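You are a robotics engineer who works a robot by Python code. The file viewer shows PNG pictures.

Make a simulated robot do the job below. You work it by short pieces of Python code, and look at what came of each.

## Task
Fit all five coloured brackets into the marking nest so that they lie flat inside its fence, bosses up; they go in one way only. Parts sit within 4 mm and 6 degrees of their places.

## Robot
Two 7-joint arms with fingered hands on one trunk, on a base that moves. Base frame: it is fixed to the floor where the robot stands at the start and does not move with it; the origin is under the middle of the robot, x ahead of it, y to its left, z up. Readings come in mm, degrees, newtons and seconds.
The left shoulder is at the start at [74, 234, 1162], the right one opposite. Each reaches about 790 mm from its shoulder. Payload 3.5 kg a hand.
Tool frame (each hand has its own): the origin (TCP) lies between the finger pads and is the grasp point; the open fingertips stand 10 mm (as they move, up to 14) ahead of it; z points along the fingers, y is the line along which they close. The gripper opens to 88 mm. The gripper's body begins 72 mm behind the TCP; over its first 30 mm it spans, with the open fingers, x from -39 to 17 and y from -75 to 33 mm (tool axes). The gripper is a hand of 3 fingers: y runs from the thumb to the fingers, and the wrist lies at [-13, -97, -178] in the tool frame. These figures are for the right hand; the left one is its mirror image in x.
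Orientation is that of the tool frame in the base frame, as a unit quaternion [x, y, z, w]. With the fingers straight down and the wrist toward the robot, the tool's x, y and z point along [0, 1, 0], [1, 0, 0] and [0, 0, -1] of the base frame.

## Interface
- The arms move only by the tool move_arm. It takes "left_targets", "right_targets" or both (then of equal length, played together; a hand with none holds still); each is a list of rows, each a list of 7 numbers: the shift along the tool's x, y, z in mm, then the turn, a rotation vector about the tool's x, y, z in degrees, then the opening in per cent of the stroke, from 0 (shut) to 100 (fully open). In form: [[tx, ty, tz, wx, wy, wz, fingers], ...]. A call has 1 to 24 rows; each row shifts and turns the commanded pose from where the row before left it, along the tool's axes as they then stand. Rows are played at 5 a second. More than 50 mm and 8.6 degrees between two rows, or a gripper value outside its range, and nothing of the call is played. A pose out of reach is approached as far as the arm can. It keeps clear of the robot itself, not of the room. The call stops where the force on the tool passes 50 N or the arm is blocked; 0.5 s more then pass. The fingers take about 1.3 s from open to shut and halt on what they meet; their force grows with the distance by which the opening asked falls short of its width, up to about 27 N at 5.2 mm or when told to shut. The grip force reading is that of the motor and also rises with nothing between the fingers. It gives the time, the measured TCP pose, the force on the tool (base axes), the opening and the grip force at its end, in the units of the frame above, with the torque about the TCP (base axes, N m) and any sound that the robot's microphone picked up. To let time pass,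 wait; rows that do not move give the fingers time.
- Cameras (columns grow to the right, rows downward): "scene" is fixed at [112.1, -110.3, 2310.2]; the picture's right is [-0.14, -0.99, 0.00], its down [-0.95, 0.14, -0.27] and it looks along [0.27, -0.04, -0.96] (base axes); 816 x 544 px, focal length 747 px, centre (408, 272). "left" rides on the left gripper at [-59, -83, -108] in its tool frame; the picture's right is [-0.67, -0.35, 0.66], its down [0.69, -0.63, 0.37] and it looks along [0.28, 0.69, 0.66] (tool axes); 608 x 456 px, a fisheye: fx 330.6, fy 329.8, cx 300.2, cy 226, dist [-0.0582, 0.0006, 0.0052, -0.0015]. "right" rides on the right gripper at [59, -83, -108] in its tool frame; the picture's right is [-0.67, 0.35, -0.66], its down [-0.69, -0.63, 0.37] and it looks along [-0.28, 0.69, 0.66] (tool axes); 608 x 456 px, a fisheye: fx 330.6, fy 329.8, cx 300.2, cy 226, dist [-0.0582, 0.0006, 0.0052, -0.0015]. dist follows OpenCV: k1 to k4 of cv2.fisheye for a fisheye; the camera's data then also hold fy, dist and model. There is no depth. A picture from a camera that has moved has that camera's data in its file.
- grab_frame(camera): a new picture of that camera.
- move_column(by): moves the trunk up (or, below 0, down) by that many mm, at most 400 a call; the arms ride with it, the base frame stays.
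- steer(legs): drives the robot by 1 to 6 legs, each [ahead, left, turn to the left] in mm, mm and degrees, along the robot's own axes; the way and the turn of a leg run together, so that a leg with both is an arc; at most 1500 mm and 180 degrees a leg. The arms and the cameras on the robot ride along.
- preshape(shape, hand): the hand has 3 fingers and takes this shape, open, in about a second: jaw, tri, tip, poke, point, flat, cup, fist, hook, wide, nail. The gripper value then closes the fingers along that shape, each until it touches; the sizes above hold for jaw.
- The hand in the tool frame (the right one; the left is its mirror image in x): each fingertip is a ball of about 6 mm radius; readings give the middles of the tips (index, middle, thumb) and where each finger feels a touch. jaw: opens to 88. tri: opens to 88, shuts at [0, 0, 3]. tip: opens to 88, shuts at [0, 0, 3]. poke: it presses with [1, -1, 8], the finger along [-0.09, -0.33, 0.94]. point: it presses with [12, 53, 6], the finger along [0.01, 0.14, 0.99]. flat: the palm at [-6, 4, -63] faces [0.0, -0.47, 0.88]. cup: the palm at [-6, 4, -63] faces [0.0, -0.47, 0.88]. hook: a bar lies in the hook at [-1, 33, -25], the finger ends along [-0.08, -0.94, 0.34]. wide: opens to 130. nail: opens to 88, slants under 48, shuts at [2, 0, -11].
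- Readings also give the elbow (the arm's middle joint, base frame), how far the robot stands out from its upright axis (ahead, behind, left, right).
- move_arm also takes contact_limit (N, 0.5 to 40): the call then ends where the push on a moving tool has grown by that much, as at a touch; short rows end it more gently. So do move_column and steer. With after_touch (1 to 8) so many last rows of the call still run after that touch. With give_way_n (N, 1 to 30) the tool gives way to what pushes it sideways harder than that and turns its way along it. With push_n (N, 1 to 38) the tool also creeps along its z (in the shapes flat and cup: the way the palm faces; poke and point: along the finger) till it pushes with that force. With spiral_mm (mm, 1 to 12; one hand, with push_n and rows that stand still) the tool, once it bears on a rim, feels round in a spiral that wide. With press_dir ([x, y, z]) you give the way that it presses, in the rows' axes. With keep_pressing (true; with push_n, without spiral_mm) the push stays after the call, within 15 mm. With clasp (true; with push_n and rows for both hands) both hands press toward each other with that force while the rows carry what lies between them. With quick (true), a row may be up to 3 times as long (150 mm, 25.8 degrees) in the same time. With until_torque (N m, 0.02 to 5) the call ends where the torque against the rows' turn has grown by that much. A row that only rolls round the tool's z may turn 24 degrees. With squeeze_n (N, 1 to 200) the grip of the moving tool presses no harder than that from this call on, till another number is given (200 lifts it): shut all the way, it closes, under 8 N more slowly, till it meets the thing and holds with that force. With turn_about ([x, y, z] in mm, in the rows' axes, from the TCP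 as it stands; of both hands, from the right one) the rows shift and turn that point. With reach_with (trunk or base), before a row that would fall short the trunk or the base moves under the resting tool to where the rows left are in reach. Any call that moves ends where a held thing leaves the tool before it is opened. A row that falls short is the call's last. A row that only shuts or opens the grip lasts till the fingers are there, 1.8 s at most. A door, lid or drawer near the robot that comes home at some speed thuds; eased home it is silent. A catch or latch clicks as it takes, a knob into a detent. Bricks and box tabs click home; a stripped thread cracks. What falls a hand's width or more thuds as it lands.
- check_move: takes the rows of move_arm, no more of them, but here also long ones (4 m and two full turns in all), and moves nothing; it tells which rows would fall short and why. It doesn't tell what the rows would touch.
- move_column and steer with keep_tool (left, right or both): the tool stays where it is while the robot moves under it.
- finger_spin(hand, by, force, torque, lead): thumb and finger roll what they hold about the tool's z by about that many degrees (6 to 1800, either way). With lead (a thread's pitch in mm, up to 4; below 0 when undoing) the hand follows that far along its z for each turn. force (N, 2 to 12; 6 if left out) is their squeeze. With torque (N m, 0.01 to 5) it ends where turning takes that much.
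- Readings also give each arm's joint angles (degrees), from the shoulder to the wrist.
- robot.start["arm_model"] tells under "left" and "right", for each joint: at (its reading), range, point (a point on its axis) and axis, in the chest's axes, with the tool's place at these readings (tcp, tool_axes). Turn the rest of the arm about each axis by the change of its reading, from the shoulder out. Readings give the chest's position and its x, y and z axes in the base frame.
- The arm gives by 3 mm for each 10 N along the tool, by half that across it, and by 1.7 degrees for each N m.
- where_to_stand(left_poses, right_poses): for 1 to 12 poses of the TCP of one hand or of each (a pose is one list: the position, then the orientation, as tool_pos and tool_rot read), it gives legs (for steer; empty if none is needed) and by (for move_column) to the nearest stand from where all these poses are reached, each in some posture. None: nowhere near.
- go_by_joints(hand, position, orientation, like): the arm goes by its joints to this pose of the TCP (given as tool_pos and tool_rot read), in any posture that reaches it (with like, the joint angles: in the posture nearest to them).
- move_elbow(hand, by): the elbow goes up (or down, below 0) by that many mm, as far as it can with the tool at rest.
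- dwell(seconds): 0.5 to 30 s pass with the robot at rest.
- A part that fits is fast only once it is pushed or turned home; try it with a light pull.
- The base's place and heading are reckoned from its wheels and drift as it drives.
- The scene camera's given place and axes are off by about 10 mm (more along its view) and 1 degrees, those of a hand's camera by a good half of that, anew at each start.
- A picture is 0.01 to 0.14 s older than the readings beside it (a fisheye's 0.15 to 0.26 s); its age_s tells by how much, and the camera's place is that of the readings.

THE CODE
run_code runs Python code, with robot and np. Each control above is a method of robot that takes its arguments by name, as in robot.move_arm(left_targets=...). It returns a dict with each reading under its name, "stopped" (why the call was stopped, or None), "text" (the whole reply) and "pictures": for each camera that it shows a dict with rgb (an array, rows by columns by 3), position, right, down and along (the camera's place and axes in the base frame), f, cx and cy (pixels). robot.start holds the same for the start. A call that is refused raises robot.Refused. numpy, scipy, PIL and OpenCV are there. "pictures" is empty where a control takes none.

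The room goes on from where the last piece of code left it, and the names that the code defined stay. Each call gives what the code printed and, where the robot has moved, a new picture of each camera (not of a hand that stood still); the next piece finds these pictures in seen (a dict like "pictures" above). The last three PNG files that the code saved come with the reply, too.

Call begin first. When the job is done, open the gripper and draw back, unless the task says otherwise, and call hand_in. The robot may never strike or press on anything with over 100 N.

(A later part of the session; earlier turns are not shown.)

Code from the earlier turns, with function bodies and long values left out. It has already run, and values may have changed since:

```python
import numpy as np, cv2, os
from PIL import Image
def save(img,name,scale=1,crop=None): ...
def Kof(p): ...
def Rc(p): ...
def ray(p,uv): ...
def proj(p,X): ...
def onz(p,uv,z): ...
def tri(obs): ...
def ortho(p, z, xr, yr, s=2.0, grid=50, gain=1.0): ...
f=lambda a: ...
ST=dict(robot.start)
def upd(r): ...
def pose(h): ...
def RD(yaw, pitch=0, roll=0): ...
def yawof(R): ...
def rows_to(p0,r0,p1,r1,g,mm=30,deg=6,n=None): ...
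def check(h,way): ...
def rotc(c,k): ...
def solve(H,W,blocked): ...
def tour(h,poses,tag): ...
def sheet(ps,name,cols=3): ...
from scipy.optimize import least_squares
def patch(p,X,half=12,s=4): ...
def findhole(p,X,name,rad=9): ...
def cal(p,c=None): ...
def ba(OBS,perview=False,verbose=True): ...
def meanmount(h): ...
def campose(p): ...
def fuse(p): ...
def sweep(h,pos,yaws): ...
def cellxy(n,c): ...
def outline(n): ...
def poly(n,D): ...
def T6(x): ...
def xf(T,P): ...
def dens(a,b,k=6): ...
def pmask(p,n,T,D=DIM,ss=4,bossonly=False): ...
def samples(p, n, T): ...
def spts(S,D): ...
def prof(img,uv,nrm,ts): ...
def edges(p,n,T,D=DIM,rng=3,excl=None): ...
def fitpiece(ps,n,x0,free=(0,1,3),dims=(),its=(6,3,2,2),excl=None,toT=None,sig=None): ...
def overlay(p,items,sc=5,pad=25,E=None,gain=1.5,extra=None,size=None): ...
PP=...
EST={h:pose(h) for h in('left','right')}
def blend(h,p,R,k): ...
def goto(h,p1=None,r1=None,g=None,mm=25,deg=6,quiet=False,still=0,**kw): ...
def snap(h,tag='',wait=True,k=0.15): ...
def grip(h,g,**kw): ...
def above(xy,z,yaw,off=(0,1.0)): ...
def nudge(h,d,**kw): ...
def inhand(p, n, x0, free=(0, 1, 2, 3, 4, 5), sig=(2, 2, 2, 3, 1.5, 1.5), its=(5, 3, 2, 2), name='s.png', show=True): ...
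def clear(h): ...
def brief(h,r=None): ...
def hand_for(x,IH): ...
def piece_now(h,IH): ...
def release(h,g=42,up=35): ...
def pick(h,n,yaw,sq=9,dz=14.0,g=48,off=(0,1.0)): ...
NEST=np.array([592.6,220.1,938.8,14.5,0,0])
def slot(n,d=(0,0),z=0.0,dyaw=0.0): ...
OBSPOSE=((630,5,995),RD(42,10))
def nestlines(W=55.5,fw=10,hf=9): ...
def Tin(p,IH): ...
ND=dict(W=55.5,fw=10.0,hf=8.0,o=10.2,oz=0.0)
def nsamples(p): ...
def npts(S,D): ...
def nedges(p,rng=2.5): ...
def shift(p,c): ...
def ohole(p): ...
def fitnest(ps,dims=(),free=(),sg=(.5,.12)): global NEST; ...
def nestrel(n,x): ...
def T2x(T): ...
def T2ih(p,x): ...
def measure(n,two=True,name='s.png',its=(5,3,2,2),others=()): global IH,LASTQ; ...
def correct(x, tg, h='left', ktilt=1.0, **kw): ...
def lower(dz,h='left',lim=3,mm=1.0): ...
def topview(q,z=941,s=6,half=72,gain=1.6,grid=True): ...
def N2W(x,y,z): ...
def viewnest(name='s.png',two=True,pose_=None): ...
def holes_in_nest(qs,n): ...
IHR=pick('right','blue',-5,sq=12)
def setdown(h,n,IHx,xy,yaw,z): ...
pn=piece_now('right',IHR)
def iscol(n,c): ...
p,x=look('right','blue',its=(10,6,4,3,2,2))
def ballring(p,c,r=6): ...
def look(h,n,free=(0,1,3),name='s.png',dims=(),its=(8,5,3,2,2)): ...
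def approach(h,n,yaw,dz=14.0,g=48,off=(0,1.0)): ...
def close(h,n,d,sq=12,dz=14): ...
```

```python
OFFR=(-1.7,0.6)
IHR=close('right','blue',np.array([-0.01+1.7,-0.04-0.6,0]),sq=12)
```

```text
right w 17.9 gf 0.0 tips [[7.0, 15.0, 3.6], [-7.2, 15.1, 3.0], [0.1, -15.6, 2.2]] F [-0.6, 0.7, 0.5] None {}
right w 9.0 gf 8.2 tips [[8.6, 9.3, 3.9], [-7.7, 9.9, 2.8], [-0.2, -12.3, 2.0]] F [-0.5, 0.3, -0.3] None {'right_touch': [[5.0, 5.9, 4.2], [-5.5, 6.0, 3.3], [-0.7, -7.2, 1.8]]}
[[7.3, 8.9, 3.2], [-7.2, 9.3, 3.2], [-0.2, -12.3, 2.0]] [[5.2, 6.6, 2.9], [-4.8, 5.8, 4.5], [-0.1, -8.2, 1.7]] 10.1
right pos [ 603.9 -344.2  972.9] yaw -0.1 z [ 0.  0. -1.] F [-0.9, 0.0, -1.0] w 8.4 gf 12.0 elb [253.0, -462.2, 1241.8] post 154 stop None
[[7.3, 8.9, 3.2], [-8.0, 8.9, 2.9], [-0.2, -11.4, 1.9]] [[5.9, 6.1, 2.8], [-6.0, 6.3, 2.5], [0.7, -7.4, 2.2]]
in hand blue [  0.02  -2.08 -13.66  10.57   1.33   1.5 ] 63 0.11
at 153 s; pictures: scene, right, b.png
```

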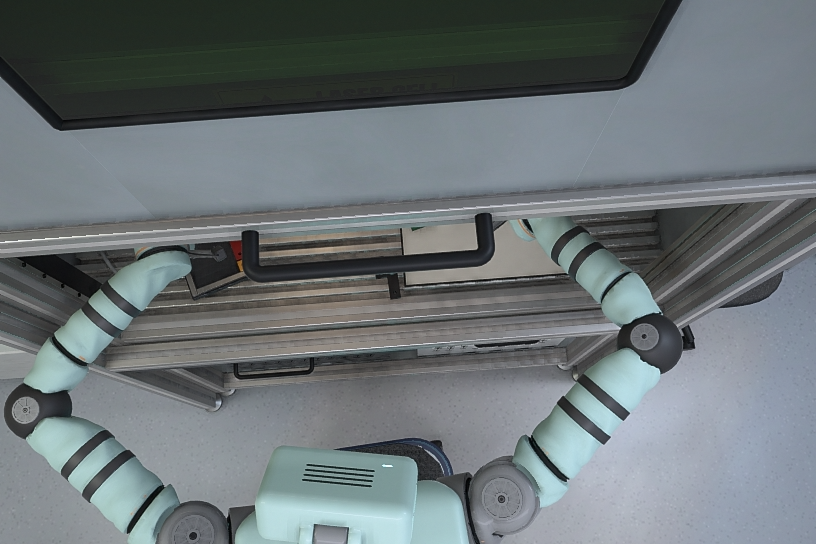

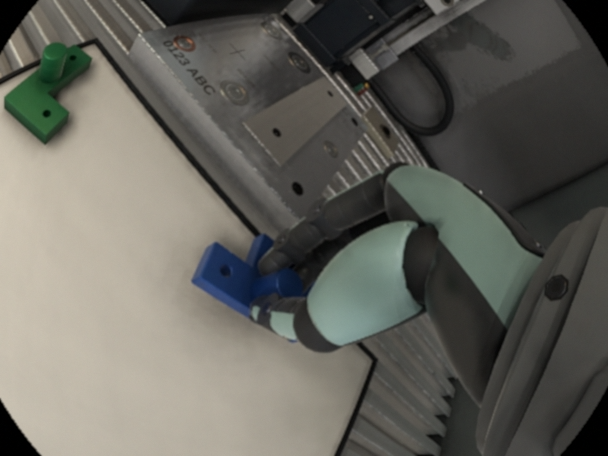

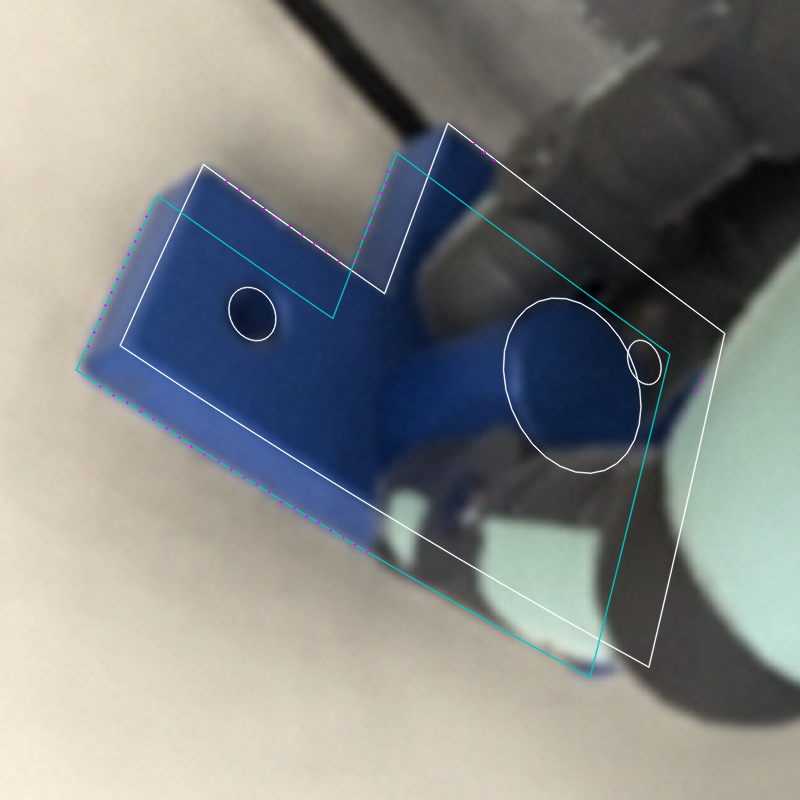

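```python
OFFR=(-1.9,0.6)
goto('right',*hand_for([560,-300,965,-40],IHR),mm=15,deg=5)
goto('right',*hand_for([545,-280,960,-92],IHR),mm=15,deg=5)
p=snap('right'); IHR=inhand(p,'blue',IHR,name='b.png')
setdown('right','blue',IHR,(545,-280),-92,934.8)
release('right',g=45,up=30)
d=approach('right','blue',0,off=OFFR)
```

```text
right pos [ 561.8 -298.1  977.4] yaw -50.2 z [ 0.01 -0.04 -1.  ] F [0.2, -0.5, -1.5] w 7.6 gf 12.3 elb [295.0, -409.0, 1272.1] post 187 stop None
right pos [ 548.2 -278.7  973.8] yaw -102.6 z [-0.03 -0.02 -1.  ] F [-0.4, 0.5, -0.6] w 7.7 gf 11.7 elb [342.7, -336.8, 1255.4] post 243 stop None
in hand blue [ -0.12  -2.35 -14.11  13.27   1.27   2.77] 70 0.13
right pos [ 547.4 -280.2  955.3] yaw -105.2 z [-0.02 -0.05 -1.  ] F [-0.3, 0.3, -0.2] w 7.7 gf 12.0 elb [347.2, -332.0, 1244.0] post 248 stop None
  ! off by 4.5 mm 0.2 deg stopped in row 9 (right hand): the force on the tool changed by as much as was asked; the commanded pose now lies on the row's line, as far along as the tool got
right pos [ 546.5 -280.6  949.3] yaw -105.2 z [-0.02 -0.05 -1.  ] F [0.2, -0.4, -0.1] w 8.0 gf 11.5 elb [350.8, -329.5, 1240.3] post 250 stop stopped in row 9 (right hand): the force on the tool changed by as much as was asked; the commanded pose now lies on the row's line, as far along as the tool got
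   went down 5.7
set at [ 544.98 -280.02  935.22  -91.98]
right w 17.7 gf 0.1 tips [[6.9, 16.2, 3.7], [-8.0, 15.4, 3.8], [0.2, -16.2, 3.1]] F [0.8, -0.9, 0.5] None {}
right w 37.4 gf 0.1 tips [[7.3, 25.1, 3.7], [-7.1, 24.4, 3.8], [0.0, -25.7, 2.8]] F [-0.1, 0.3, -0.2] None {}
right pos [ 548.6 -279.3  976.7] yaw -105.2 z [-0.02 -0.05 -1.  ] F [0.1, 0.3, 0.5] w 37.5 gf 0.0 elb [346.1, -332.6, 1258.6] post 247 stop None
right pos [ 543.6 -278.5  976.8] yaw -0.3 z [ 0.  0. -1.] F [-0.3, 0.6, 1.0] w 40.6 gf 0.0 elb [241.8, -465.6, 1264.5] post 167 stop None
blue [ 546.3  -281.36  934.8   -92.03] 106 0.07 {} in tool [-3.5   2.48 41.75]
right pos [ 545.6 -281.1  948.4] yaw -0.3 z [-0. -0. -1.] F [0.4, 0.2, -0.2] w 40.6 gf 0.1 elb [248.6, -463.3, 1253.5] post 165 stop None
right w 28.2 gf 0.0 tips [[7.3, 18.8, 2.9], [-7.4, 19.4, 3.3], [0.8, -18.9, 1.4]] F [-0.5, 0.2, -1.1] None {}
blue [ 546.61 -283.6   934.8   -92.1 ] 90 0.06 {} in tool [-2.21  1.05 13.07]
offset [-0.31  0.45  0.  ]
at 173 s; pictures: scene, right, b.png, s.png, a.png
```

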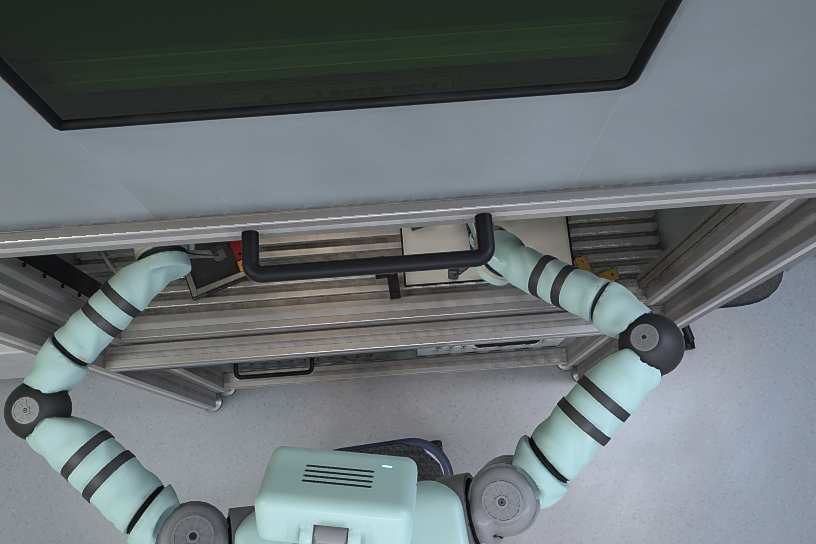

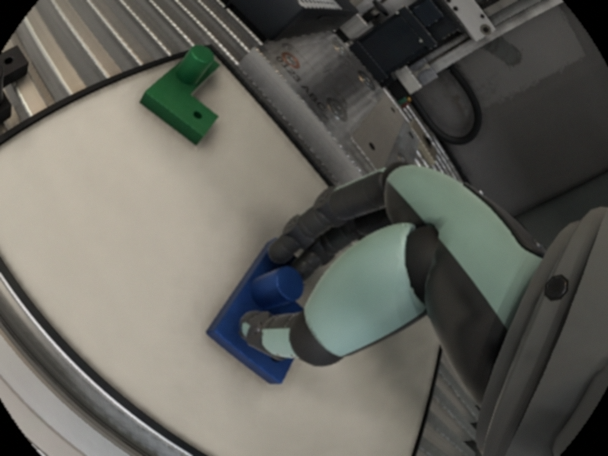

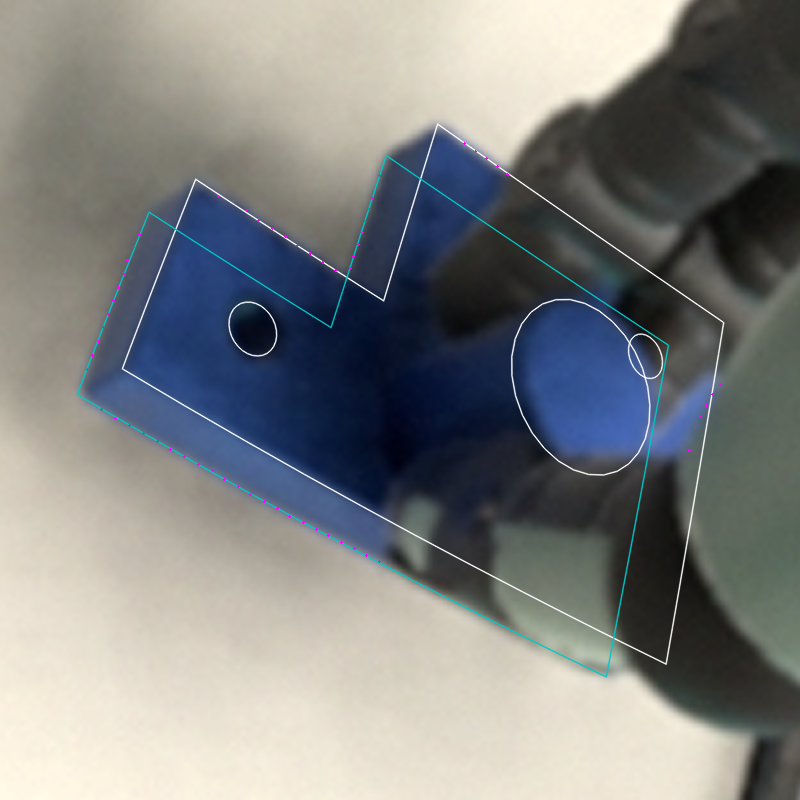

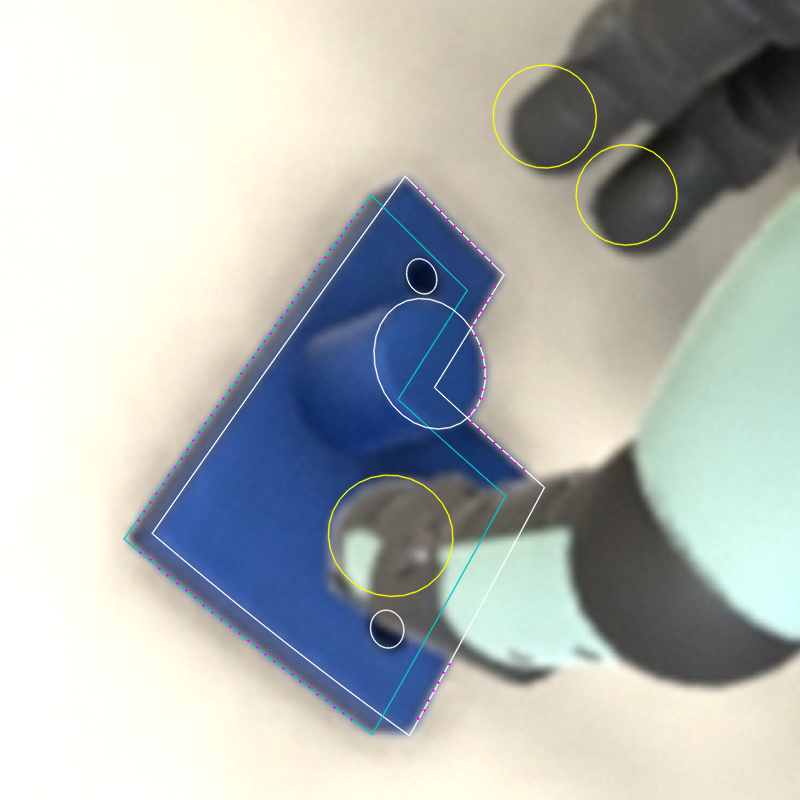

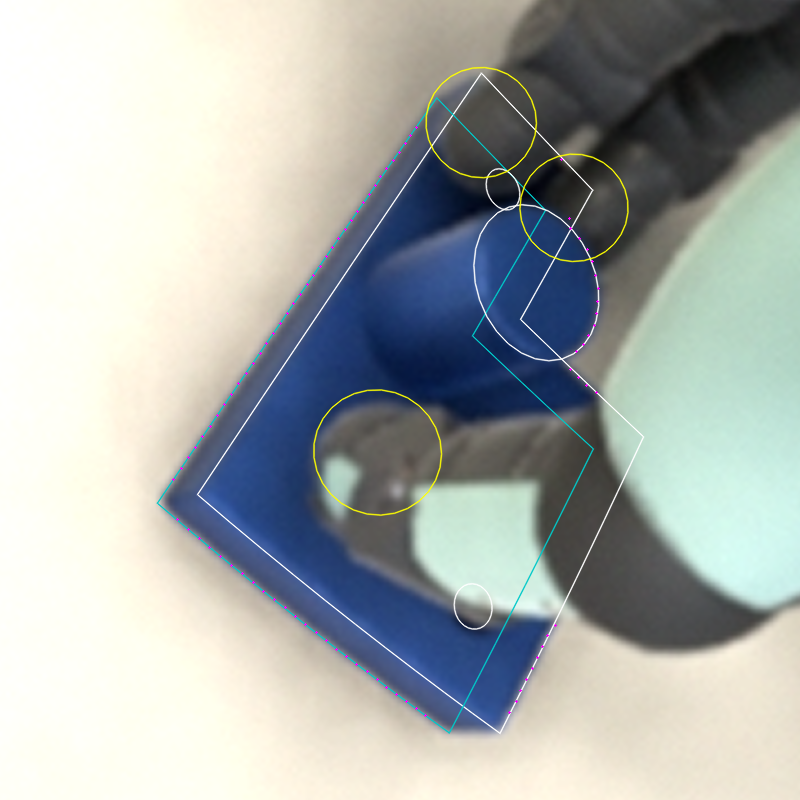

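```python
IHR=close('right','blue',d,sq=12)
LPARK=((540,250,1070),RD(0))
goto('left',*LPARK)
goto('right',*hand_for([548,-270,985,-92],IHR),mm=12)
goto('right',*hand_for([555,20,985,-130],IHR),mm=18,deg=4)
p=snap('right'); IHR=inhand(p,'blue',IHR,name='b.png')
```

```text
right w 16.2 gf 0.0 tips [[7.1, 15.7, 4.0], [-7.1, 14.8, 2.9], [-0.1, -15.1, 3.1]] F [-0.8, 0.8, -0.5] None {}
right w 8.6 gf 11.9 tips [[6.7, 9.6, 3.4], [-6.5, 10.9, 3.4], [-0.3, -10.0, 1.3]] F [-0.3, -0.5, 0.1] None {'right_touch': [[5.0, 6.6, 3.9], [-5.1, 7.8, 2.7], [-1.4, -6.2, 1.4]]}
[[8.1, 9.6, 3.3], [-9.1, 11.0, 3.1], [-0.3, -10.0, 1.3]] [[5.9, 6.3, 2.3], [-5.6, 8.1, 3.4], [-0.6, -5.4, 2.0]] 12.0
right pos [ 546.5 -279.6  973.1] yaw -0.3 z [ 0.  0. -1.] F [0.0, 1.0, -0.2] w 9.2 gf 12.6 elb [239.5, -461.5, 1261.1] post 171 stop None
[[8.1, 9.6, 3.3], [-9.1, 11.0, 3.1], [-0.3, -10.0, 1.3]] [[5.3, 6.8, 3.3], [-4.7, 8.4, 3.7], [-0.6, -5.3, 2.3]]
in hand blue [  1.03  -2.32 -12.57 -88.99  -1.95   0.61] 102 0.08
left pos [ 540.2  249.9 1068.5] yaw -0.0 z [ 0.    0.01 -1.  ] F [0.1, -0.2, -0.9] w 4.6 gf 0.1 elb [250.3, 473.6, 1215.6] post 92 stop None
right pos [ 547.5 -266.   997.1] yaw -2.7 z [ 0.04 -0.01 -1.  ] F [-0.7, 0.7, -0.8] w 9.8 gf 12.3 elb [246.1, -458.1, 1270.4] post 171 stop None
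right pos [554.8  24.8 999.8] yaw -40.7 z [ 0.02 -0.03 -1.  ] F [0.0, -0.8, -0.6] w 8.2 gf 11.7 elb [350.4, -164.8, 1269.5] post 414 stop None
in hand blue [  0.63  -3.57 -12.95 -90.2   -1.7    0.17] 97 0.14
at 186 s; pictures: scene, right, left, b.png
```

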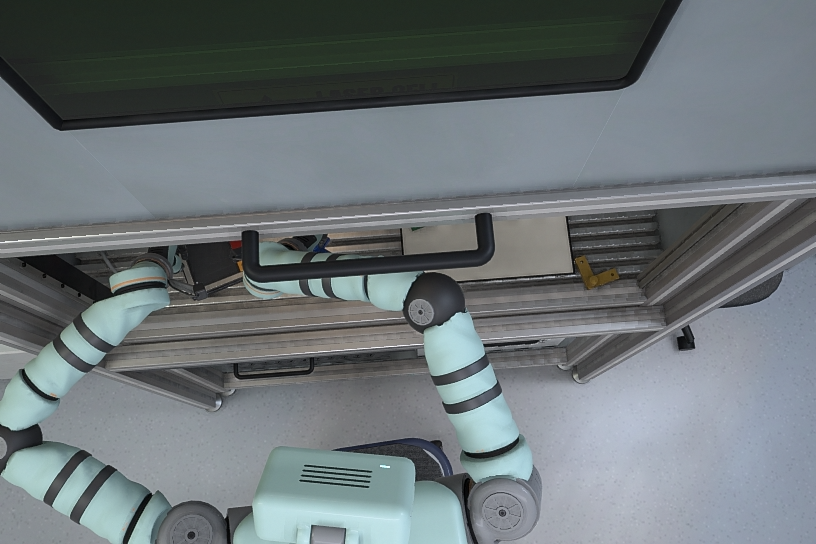

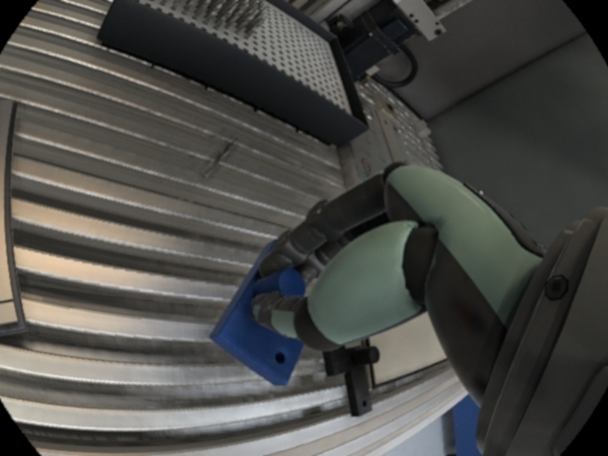

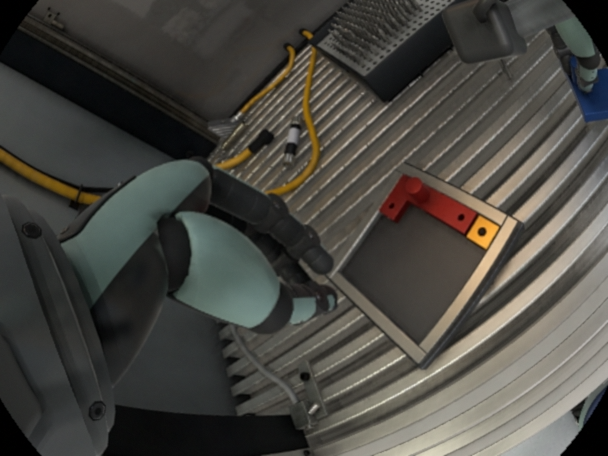

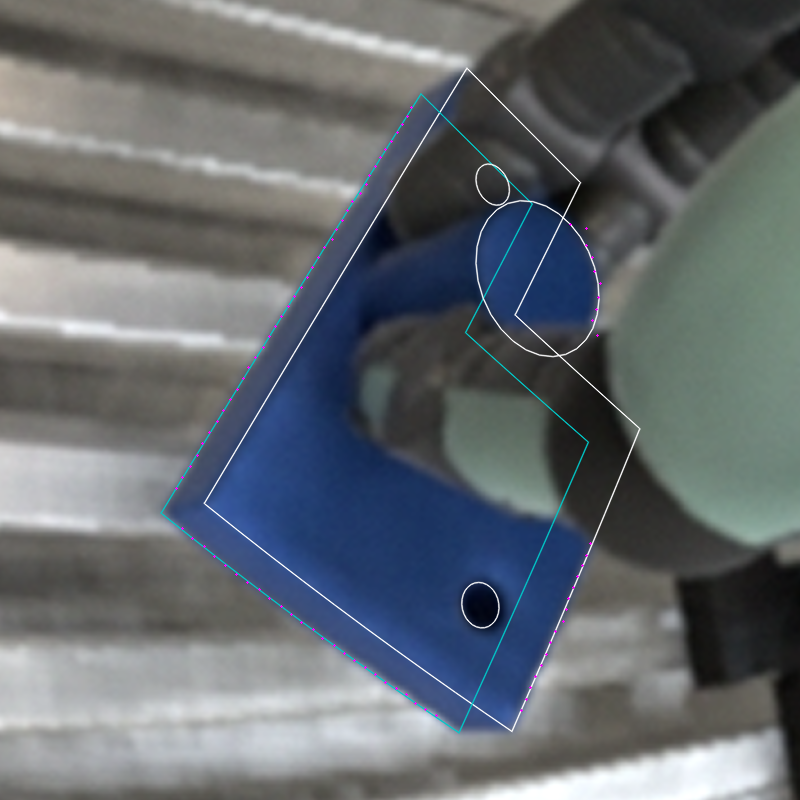

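```python
setdown('right','blue',IHR,(555,20),-130,929.3)
release('right',g=45,up=50)
RPARK=((540,-300,1050),RD(-10))
goto('right',*RPARK)
goto('left',(555,40,1020),RD(40),g=48)
OFFL=(0.5,1.0)
d=approach('left','blue',45,off=OFFL)
```

```text
right pos [555.1  23.9 948.4] yaw -40.0 z [ 0.02 -0.02 -1.  ] F [-0.8, 0.0, -1.0] w 8.2 gf 12.2 elb [362.8, -163.6, 1239.1] post 415 stop None
  ! off by 4.0 mm 0.3 deg stopped in row 10 (right hand): the force on the tool changed by as much as was asked; the commanded pose now lies on the row's line, as far along as the tool got
right pos [556.6  23.7 942.2] yaw -39.9 z [ 0.02 -0.02 -1.  ] F [0.1, -0.1, 0.0] w 8.2 gf 12.1 elb [359.7, -162.4, 1233.0] post 416 stop stopped in row 10 (right hand): the force on the tool changed by as much as was asked; the commanded pose now lies on the row's line, as far along as the tool got
   went down 6.1
set at [ 554.72   20.1   929.28 -130.05]
right w 17.1 gf 0.1 tips [[6.4, 16.2, 3.8], [-7.8, 15.9, 4.4], [0.0, -15.4, 3.5]] F [-0.4, 0.2, -0.5] None {}
right w 36.5 gf 0.1 tips [[6.8, 25.1, 3.3], [-7.2, 26.3, 4.5], [-0.9, -26.6, 3.2]] F [-0.6, -0.7, -0.8] None {}
right pos [557.6  24.8 991.8] yaw -39.9 z [ 0.02 -0.02 -1.  ] F [0.2, 0.0, -0.1] w 36.5 gf 0.0 elb [352.6, -167.3, 1265.7] post 411 stop None
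right pos [ 538.4 -302.  1049.7] yaw -10.1 z [-0.  0. -1.] F [0.8, 0.1, 0.0] w 36.6 gf 0.0 elb [216.8, -471.6, 1288.4] post 176 stop None
left pos [ 554.    40.2 1018.1] yaw 39.8 z [ 0.01  0.01 -1.  ] F [-0.2, 0.1, 0.5] w 41.8 gf 0.0 elb [367.4, 256.5, 1239.2] post 172 stop None
  ! off by 3.9 mm 0.1 deg None
left pos [556.8  19.1 968.3] yaw 45.0 z [ 0.  0. -1.] F [0.5, -0.4, 0.3] w 41.8 gf 0.0 elb [374.4, 222.1, 1209.3] post 201 stop None
blue [ 557.35   20.53  929.3  -129.98] 110 0.4 {} in tool [ 0.8   1.64 39.01]
left pos [554.5  18.3 944.4] yaw 45.0 z [ 0.  0. -1.] F [-0.6, 1.0, -0.4] w 41.8 gf 0.1 elb [373.5, 222.3, 1197.4] post 201 stop None
left w 28.5 gf 0.0 tips [[-7.6, 19.6, 3.3], [6.6, 19.6, 3.3], [0.2, -18.5, 1.1]] F [-0.2, 0.5, -0.9] None {}
blue [ 556.8    20.49  929.3  -130.04] 105 0.19 {} in tool [ 0.53  2.83 15.19]
offset [0.03 1.83 0.  ]
at 205 s; pictures: scene, right, left, s.png, a.png
```

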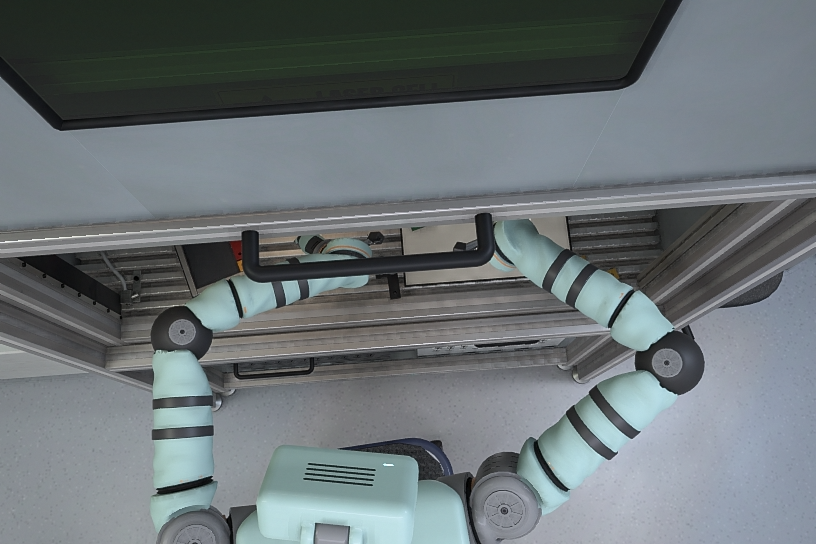

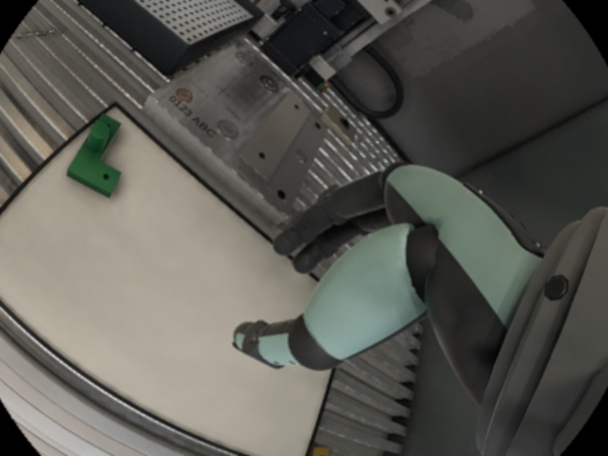

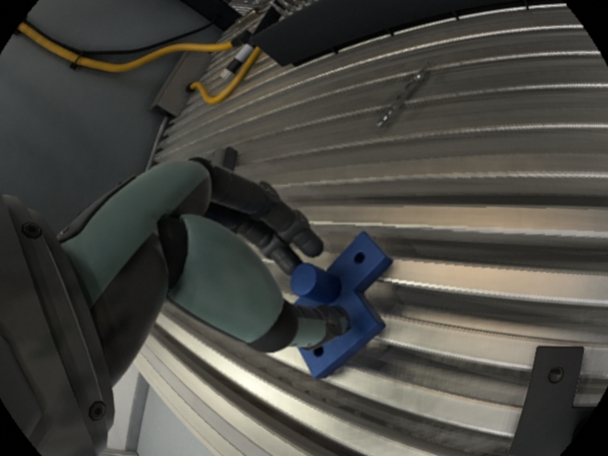

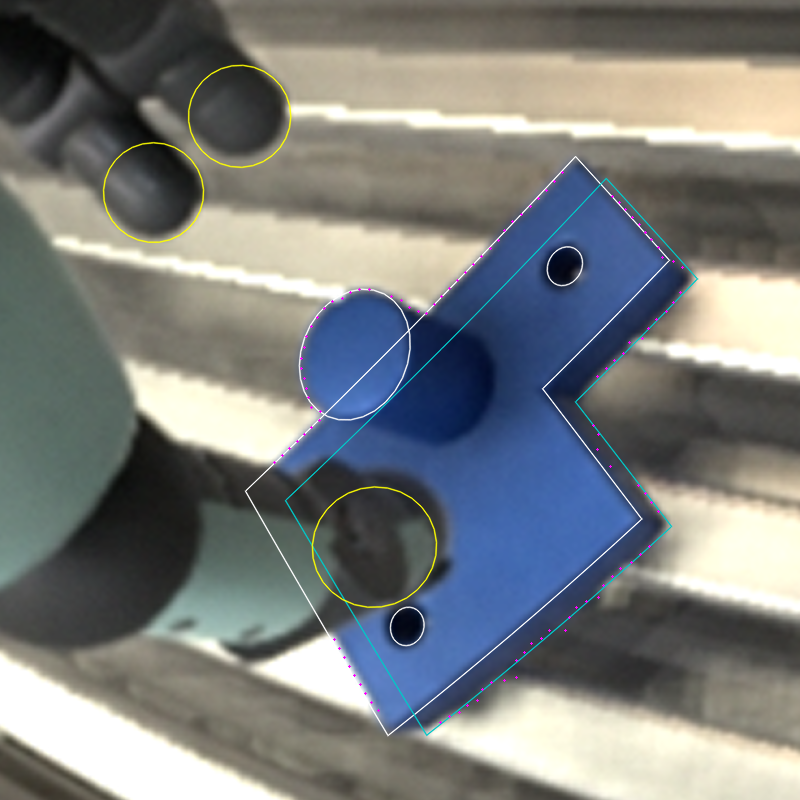

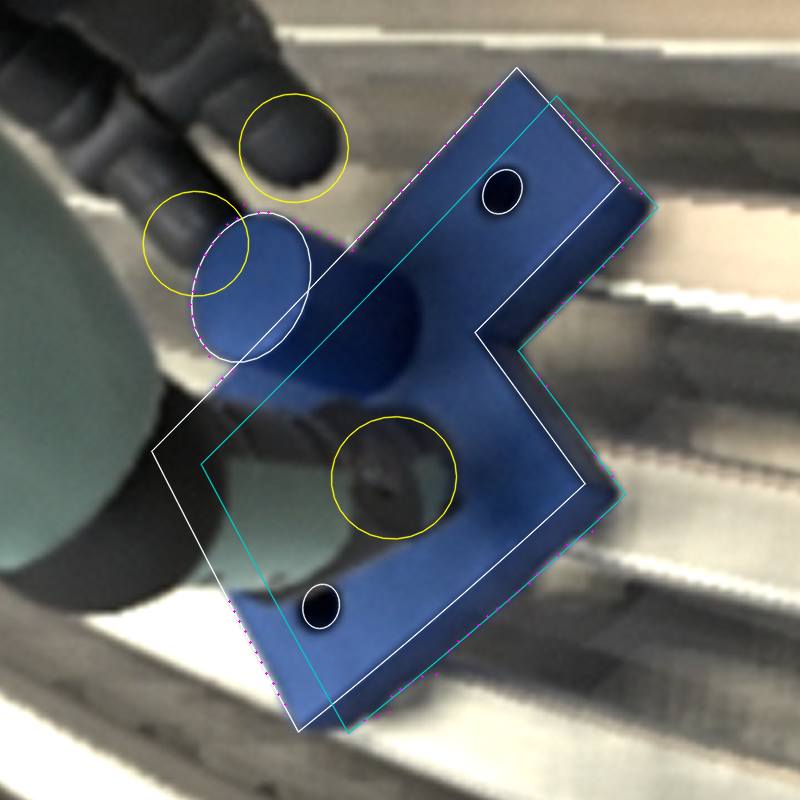

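```python
d[0]+=0.5
IH=close('left','blue',d,sq=11,dz=15)
def carry(n,z=44,via=None):
    hp,hR=hand_for(slot(n,z=z),IH); print('hand yaw at nest',yawof(hR))
    p0,r0=EST['left']; goto('left',[p0[0],p0[1],hp[2]],mm=12)
    goto('left',hp,hR,mm=15,deg=4)
carry('blue')
goto('right',(600,-80,1040),RD(25,5))
goto('right',*OBSPOSE,mm=15,deg=5)
x=measure('blue',its=(8,5,3,2,2))
```

```text
left w 20.4 gf 0.0 tips [[-7.6, 15.8, 2.8], [8.6, 15.9, 3.4], [-0.5, -15.0, 2.4]] F [-0.4, -1.2, -1.3] None {}
left w 9.4 gf 8.4 tips [[-7.0, 10.5, 2.9], [7.2, 11.2, 2.6], [-0.2, -11.1, 2.2]] F [0.0, 0.1, -0.4] None {'left_touch': [[-4.5, 7.1, 3.6], [4.9, 8.6, 3.7], [-0.4, -6.3, 2.6]]}
[[-8.0, 10.0, 2.9], [8.1, 9.5, 3.7], [-0.2, -11.1, 2.2]] [[-5.4, 7.2, 2.9], [5.6, 7.4, 2.5], [0.2, -7.2, 2.1]] 9.5
left pos [556.5  22.  970. ] yaw 45.0 z [ 0.  0. -1.] F [-0.9, 0.2, -0.8] w 10.5 gf 10.7 elb [370.3, 227.0, 1209.9] post 198 stop None
[[-6.9, 10.3, 3.1], [7.4, 11.0, 3.1], [-0.5, -9.9, 1.5]] [[-4.8, 6.1, 2.8], [6.3, 7.8, 2.9], [-0.4, -6.0, 2.1]]
in hand blue [   2.48    0.25  -14.72 -169.76    0.52   -1.35] 119 0.17
hand yaw at nest 4.054081907387458
left pos [556.4  22.  996.5] yaw 45.1 z [ 0.  0. -1.] F [0.2, -0.4, -0.2] w 9.8 gf 11.3 elb [370.4, 227.0, 1225.1] post 198 stop None
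left pos [625.8 252.  999.1] yaw 4.3 z [ 0.02  0.02 -1.  ] F [0.5, 0.2, -0.2] w 9.3 gf 10.6 elb [295.9, 435.9, 1177.9] post 72 stop None
right pos [ 599.3  -81.6 1040.1] yaw 25.0 z [ 0.08  0.04 -1.  ] F [-0.3, 0.9, -0.8] w 36.6 gf 0.1 elb [328.4, -363.1, 1274.8] post 220 stop None
right pos [629.8   3.6 993.3] yaw 41.9 z [ 0.13  0.11 -0.98] F [0.1, 1.0, 0.0] w 36.6 gf 0.1 elb [363.0, -305.0, 1221.6] post 273 stop None
rel [-1.18  0.71 44.37 -1.58  2.49 -0.74] IH [   2.01    0.12  -14.63 -171.53    3.19   -1.83] 196 0.19 camfix [-0.28 -0.38  0.14 -0.12  0.2   0.31]
at 221 s; pictures: scene, right, left, b.png, s.png
```

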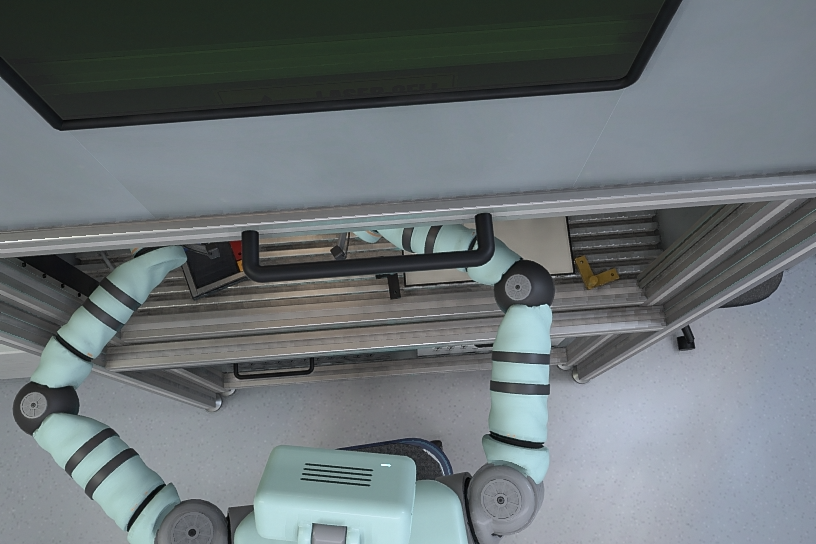

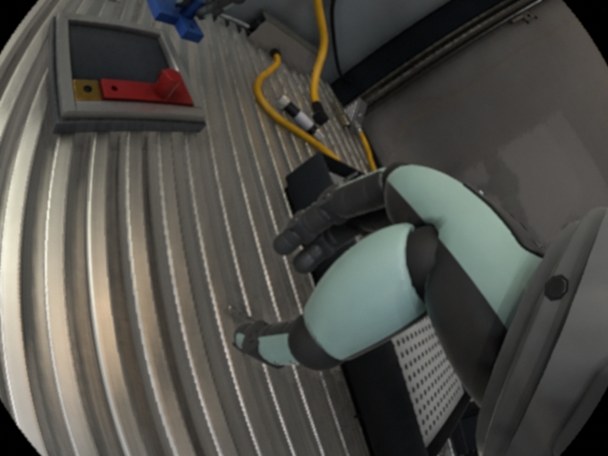

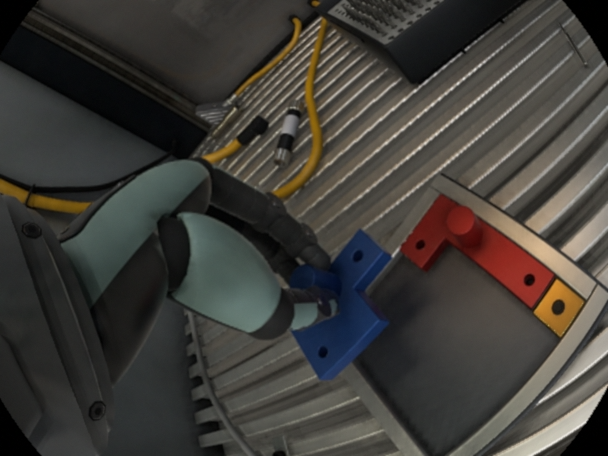

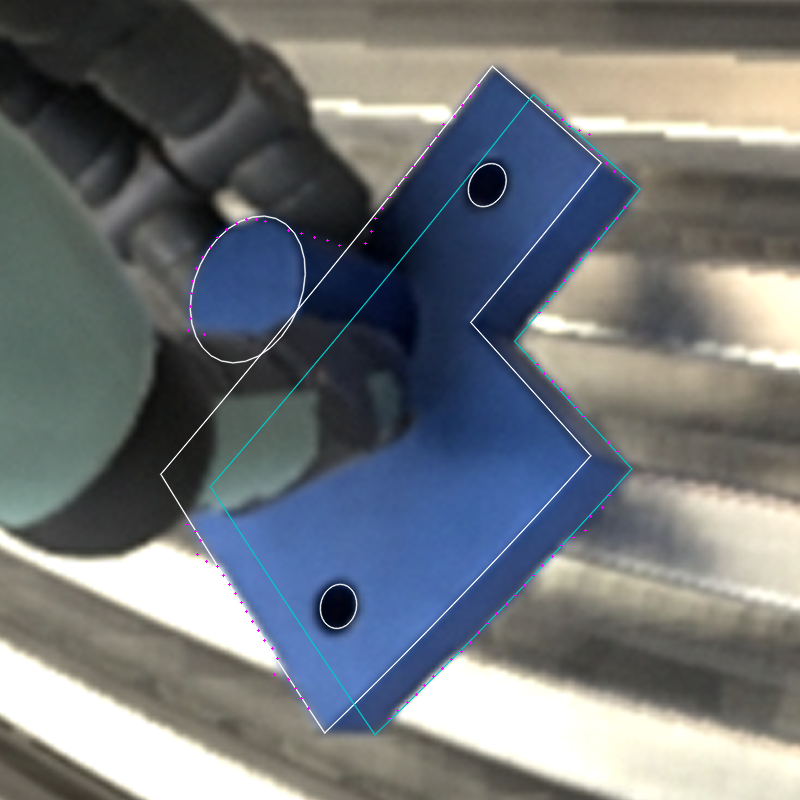

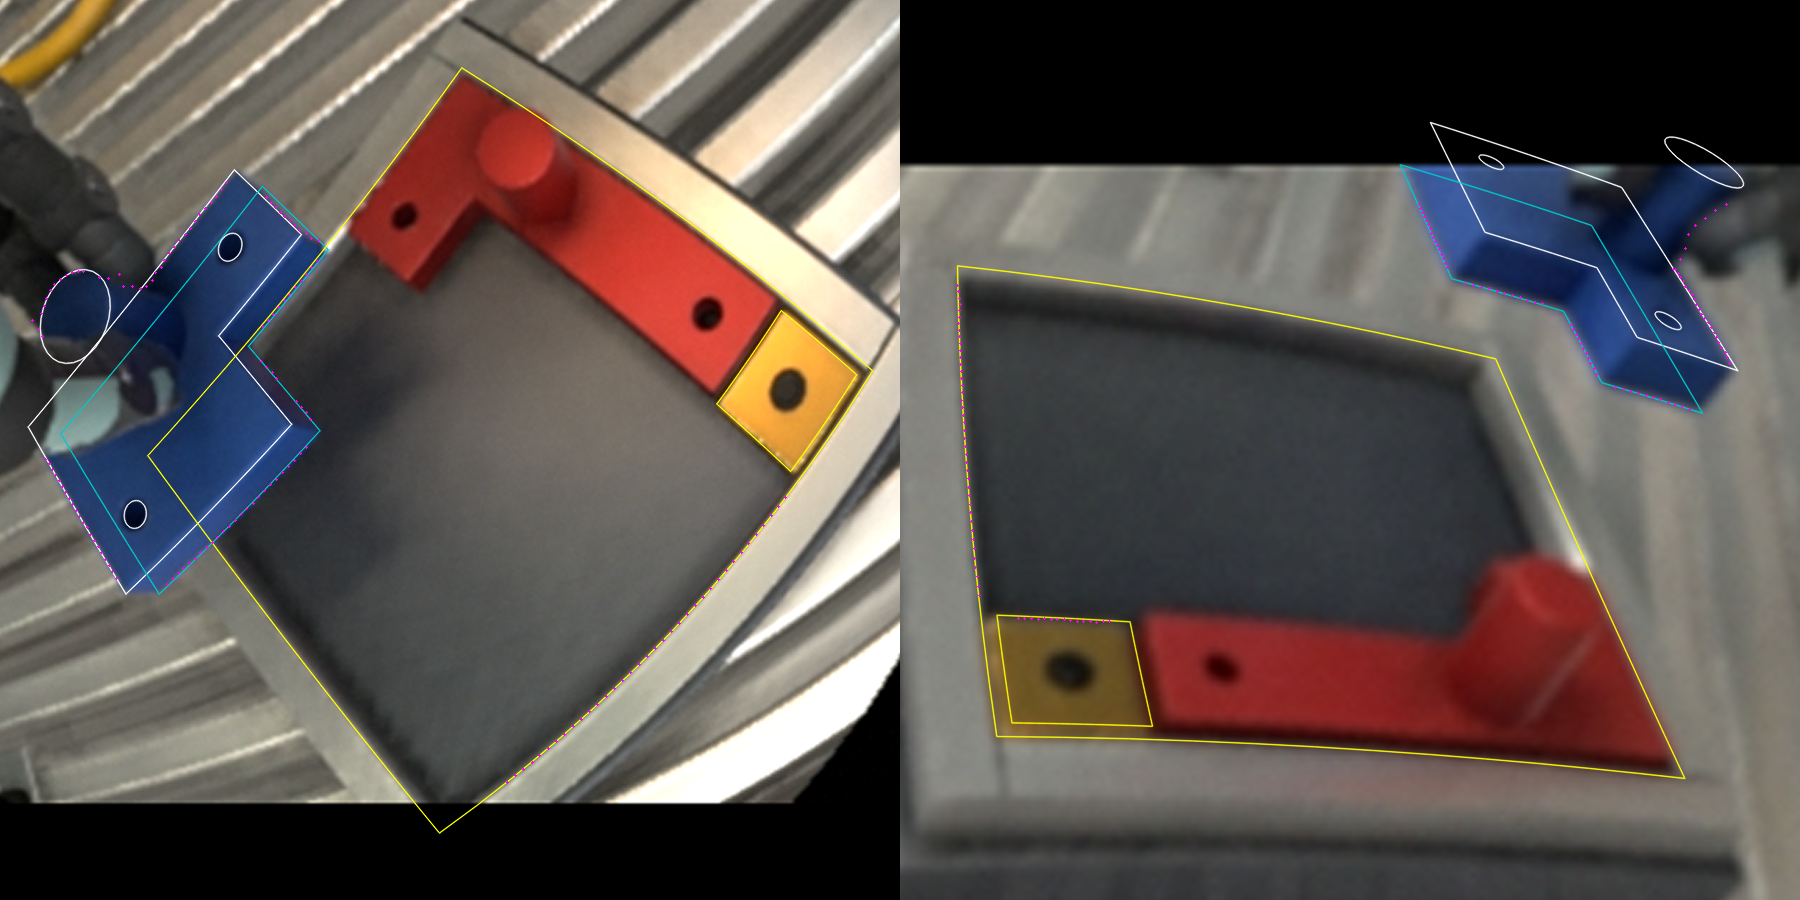

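```python
LAND=[('orange',(-44,-44,ND['oz'])),('red',(-22.15,-44.8,2.3)),('red',(44.15,-22.75,2.3))]
def fitnest(ps,sg=(.6,.14)):
    C=np.zeros((len(ps),6)); T=T6(NEST); Es=[]; mads=[]
    for i,p in enumerate(ps):
        for it in range(2):
            q=shift(p,C[i]); S,uv,nr=nedges(q); Hh=[(xf(T,X)[0],findhole(q,xf(T,X)[0],n,rad=3)[0]) for n,X in LAND]; Hh=[u for u in Hh if u[1] is not None]
            def res(c):
                q=shift(p,c); r=[c/np.repeat(sg,3)*.4]
                if len(S): r.append(((proj(q,xf(T,npts(S,ND)))-uv)*nr).sum(1)*.35)
                for X,h_ in Hh: r.append((proj(q,X)-h_)*1.5)
                return np.concatenate(r)
            s=least_squares(res,C[i],loss='soft_l1',f_scale=.5); C[i]=s.x
        Es.append((S,np.vstack([uv]+[u[1][None] for u in Hh]),nr)); mads.append((len(Hh),s.fun[len(s.fun)-2*len(Hh):].round(1)/1.5))
    return [shift(p,c) for p,c in zip(ps,C)],C,Es,mads
correct(x,slot('blue',d=(-0.5,0),z=15),mm=5,deg=1,contact_limit=4)
x=measure('blue')
```

```text
left pos [627.  251.6 968.5] yaw 5.9 z [ 0.02  0.06 -1.  ] F [-0.1, 0.3, -0.2] w 9.2 gf 11.1 elb [305.4, 433.2, 1161.5] post 70 stop None
rel [-1.15 -1.16 15.36  0.09 -0.36  0.39] IH [   1.93   -0.18  -14.54 -171.51    2.54   -1.39] 214 0.22 camfix [ 0.23 -0.89  0.32 -0.09  0.12  0.46]
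at 223 s; pictures: scene, left, s.png
```

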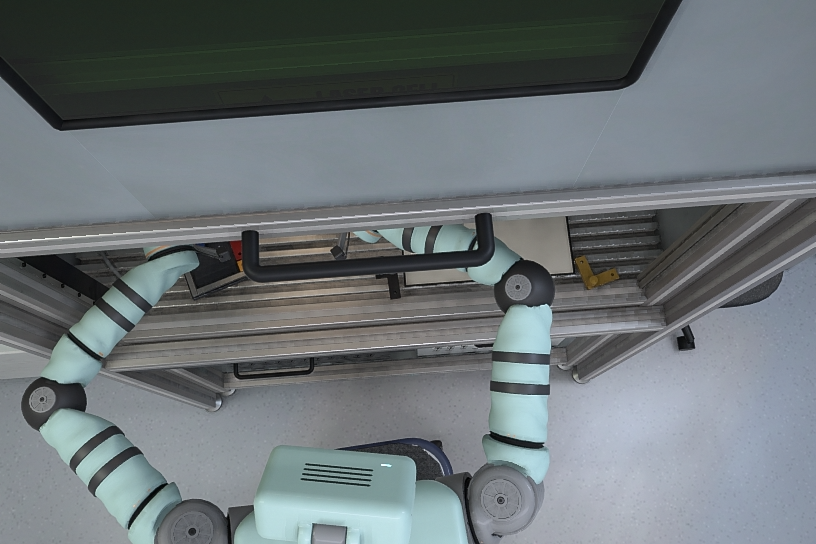

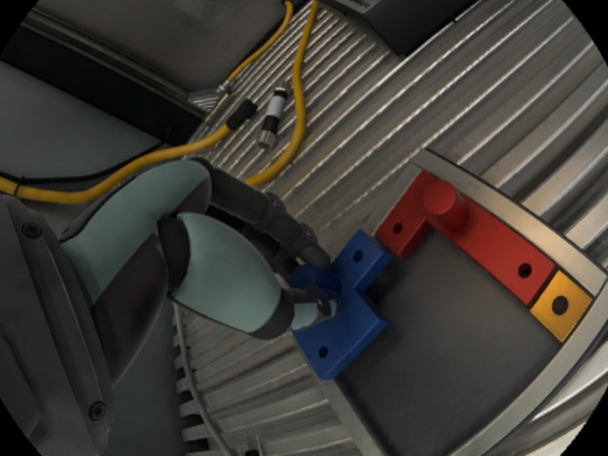

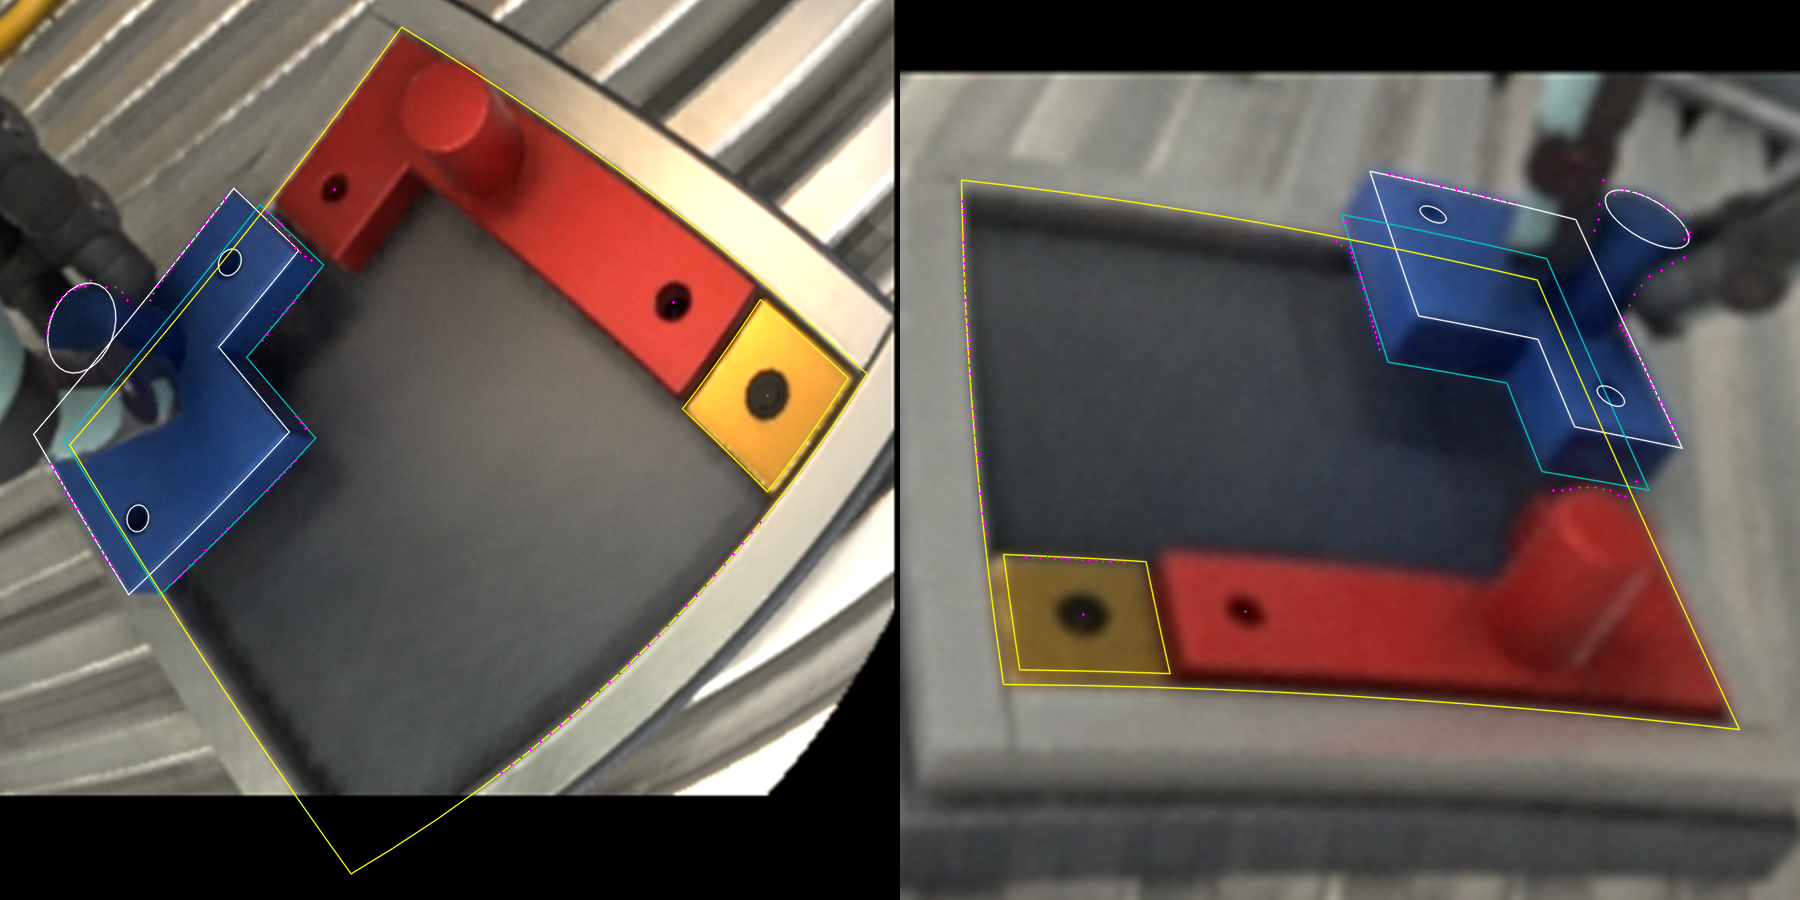

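```python
correct(x,slot('blue',d=(-1.0,-0.6),z=13),ktilt=0.5,mm=1,deg=1,contact_limit=3)
lower(15)
x=measure('blue')
```

```text
left pos [626.6 252.2 967.3] yaw 5.9 z [ 0.02  0.06 -1.  ] F [-1.6, 0.4, -0.9] w 9.2 gf 11.0 elb [304.7, 430.2, 1162.8] post 73 stop None
  ! off by 4.5 mm 0.2 deg stopped in row 14 (left hand): the force on the tool changed by as much as was asked; the commanded pose now lies on the row's line, as far along as the tool got
left pos [626.2 251.8 955.6] yaw 5.9 z [ 0.02  0.06 -1.  ] F [0.0, 0.4, 1.2] w 10.8 gf 10.9 elb [307.5, 430.6, 1157.7] post 71 stop stopped in row 14 (left hand): the force on the tool changed by as much as was asked; the commanded pose now lies on the row's line, as far along as the tool got
   went down 10.6
rel [-0.97 -0.4   2.29  2.5  -1.62 -0.17] IH [   1.68    0.59  -14.46 -169.15    1.21   -2.05] 208 0.39 camfix [ 0.22 -0.79  0.02 -0.11  0.11  0.51]
at 228 s; pictures: scene, left, s.png
```

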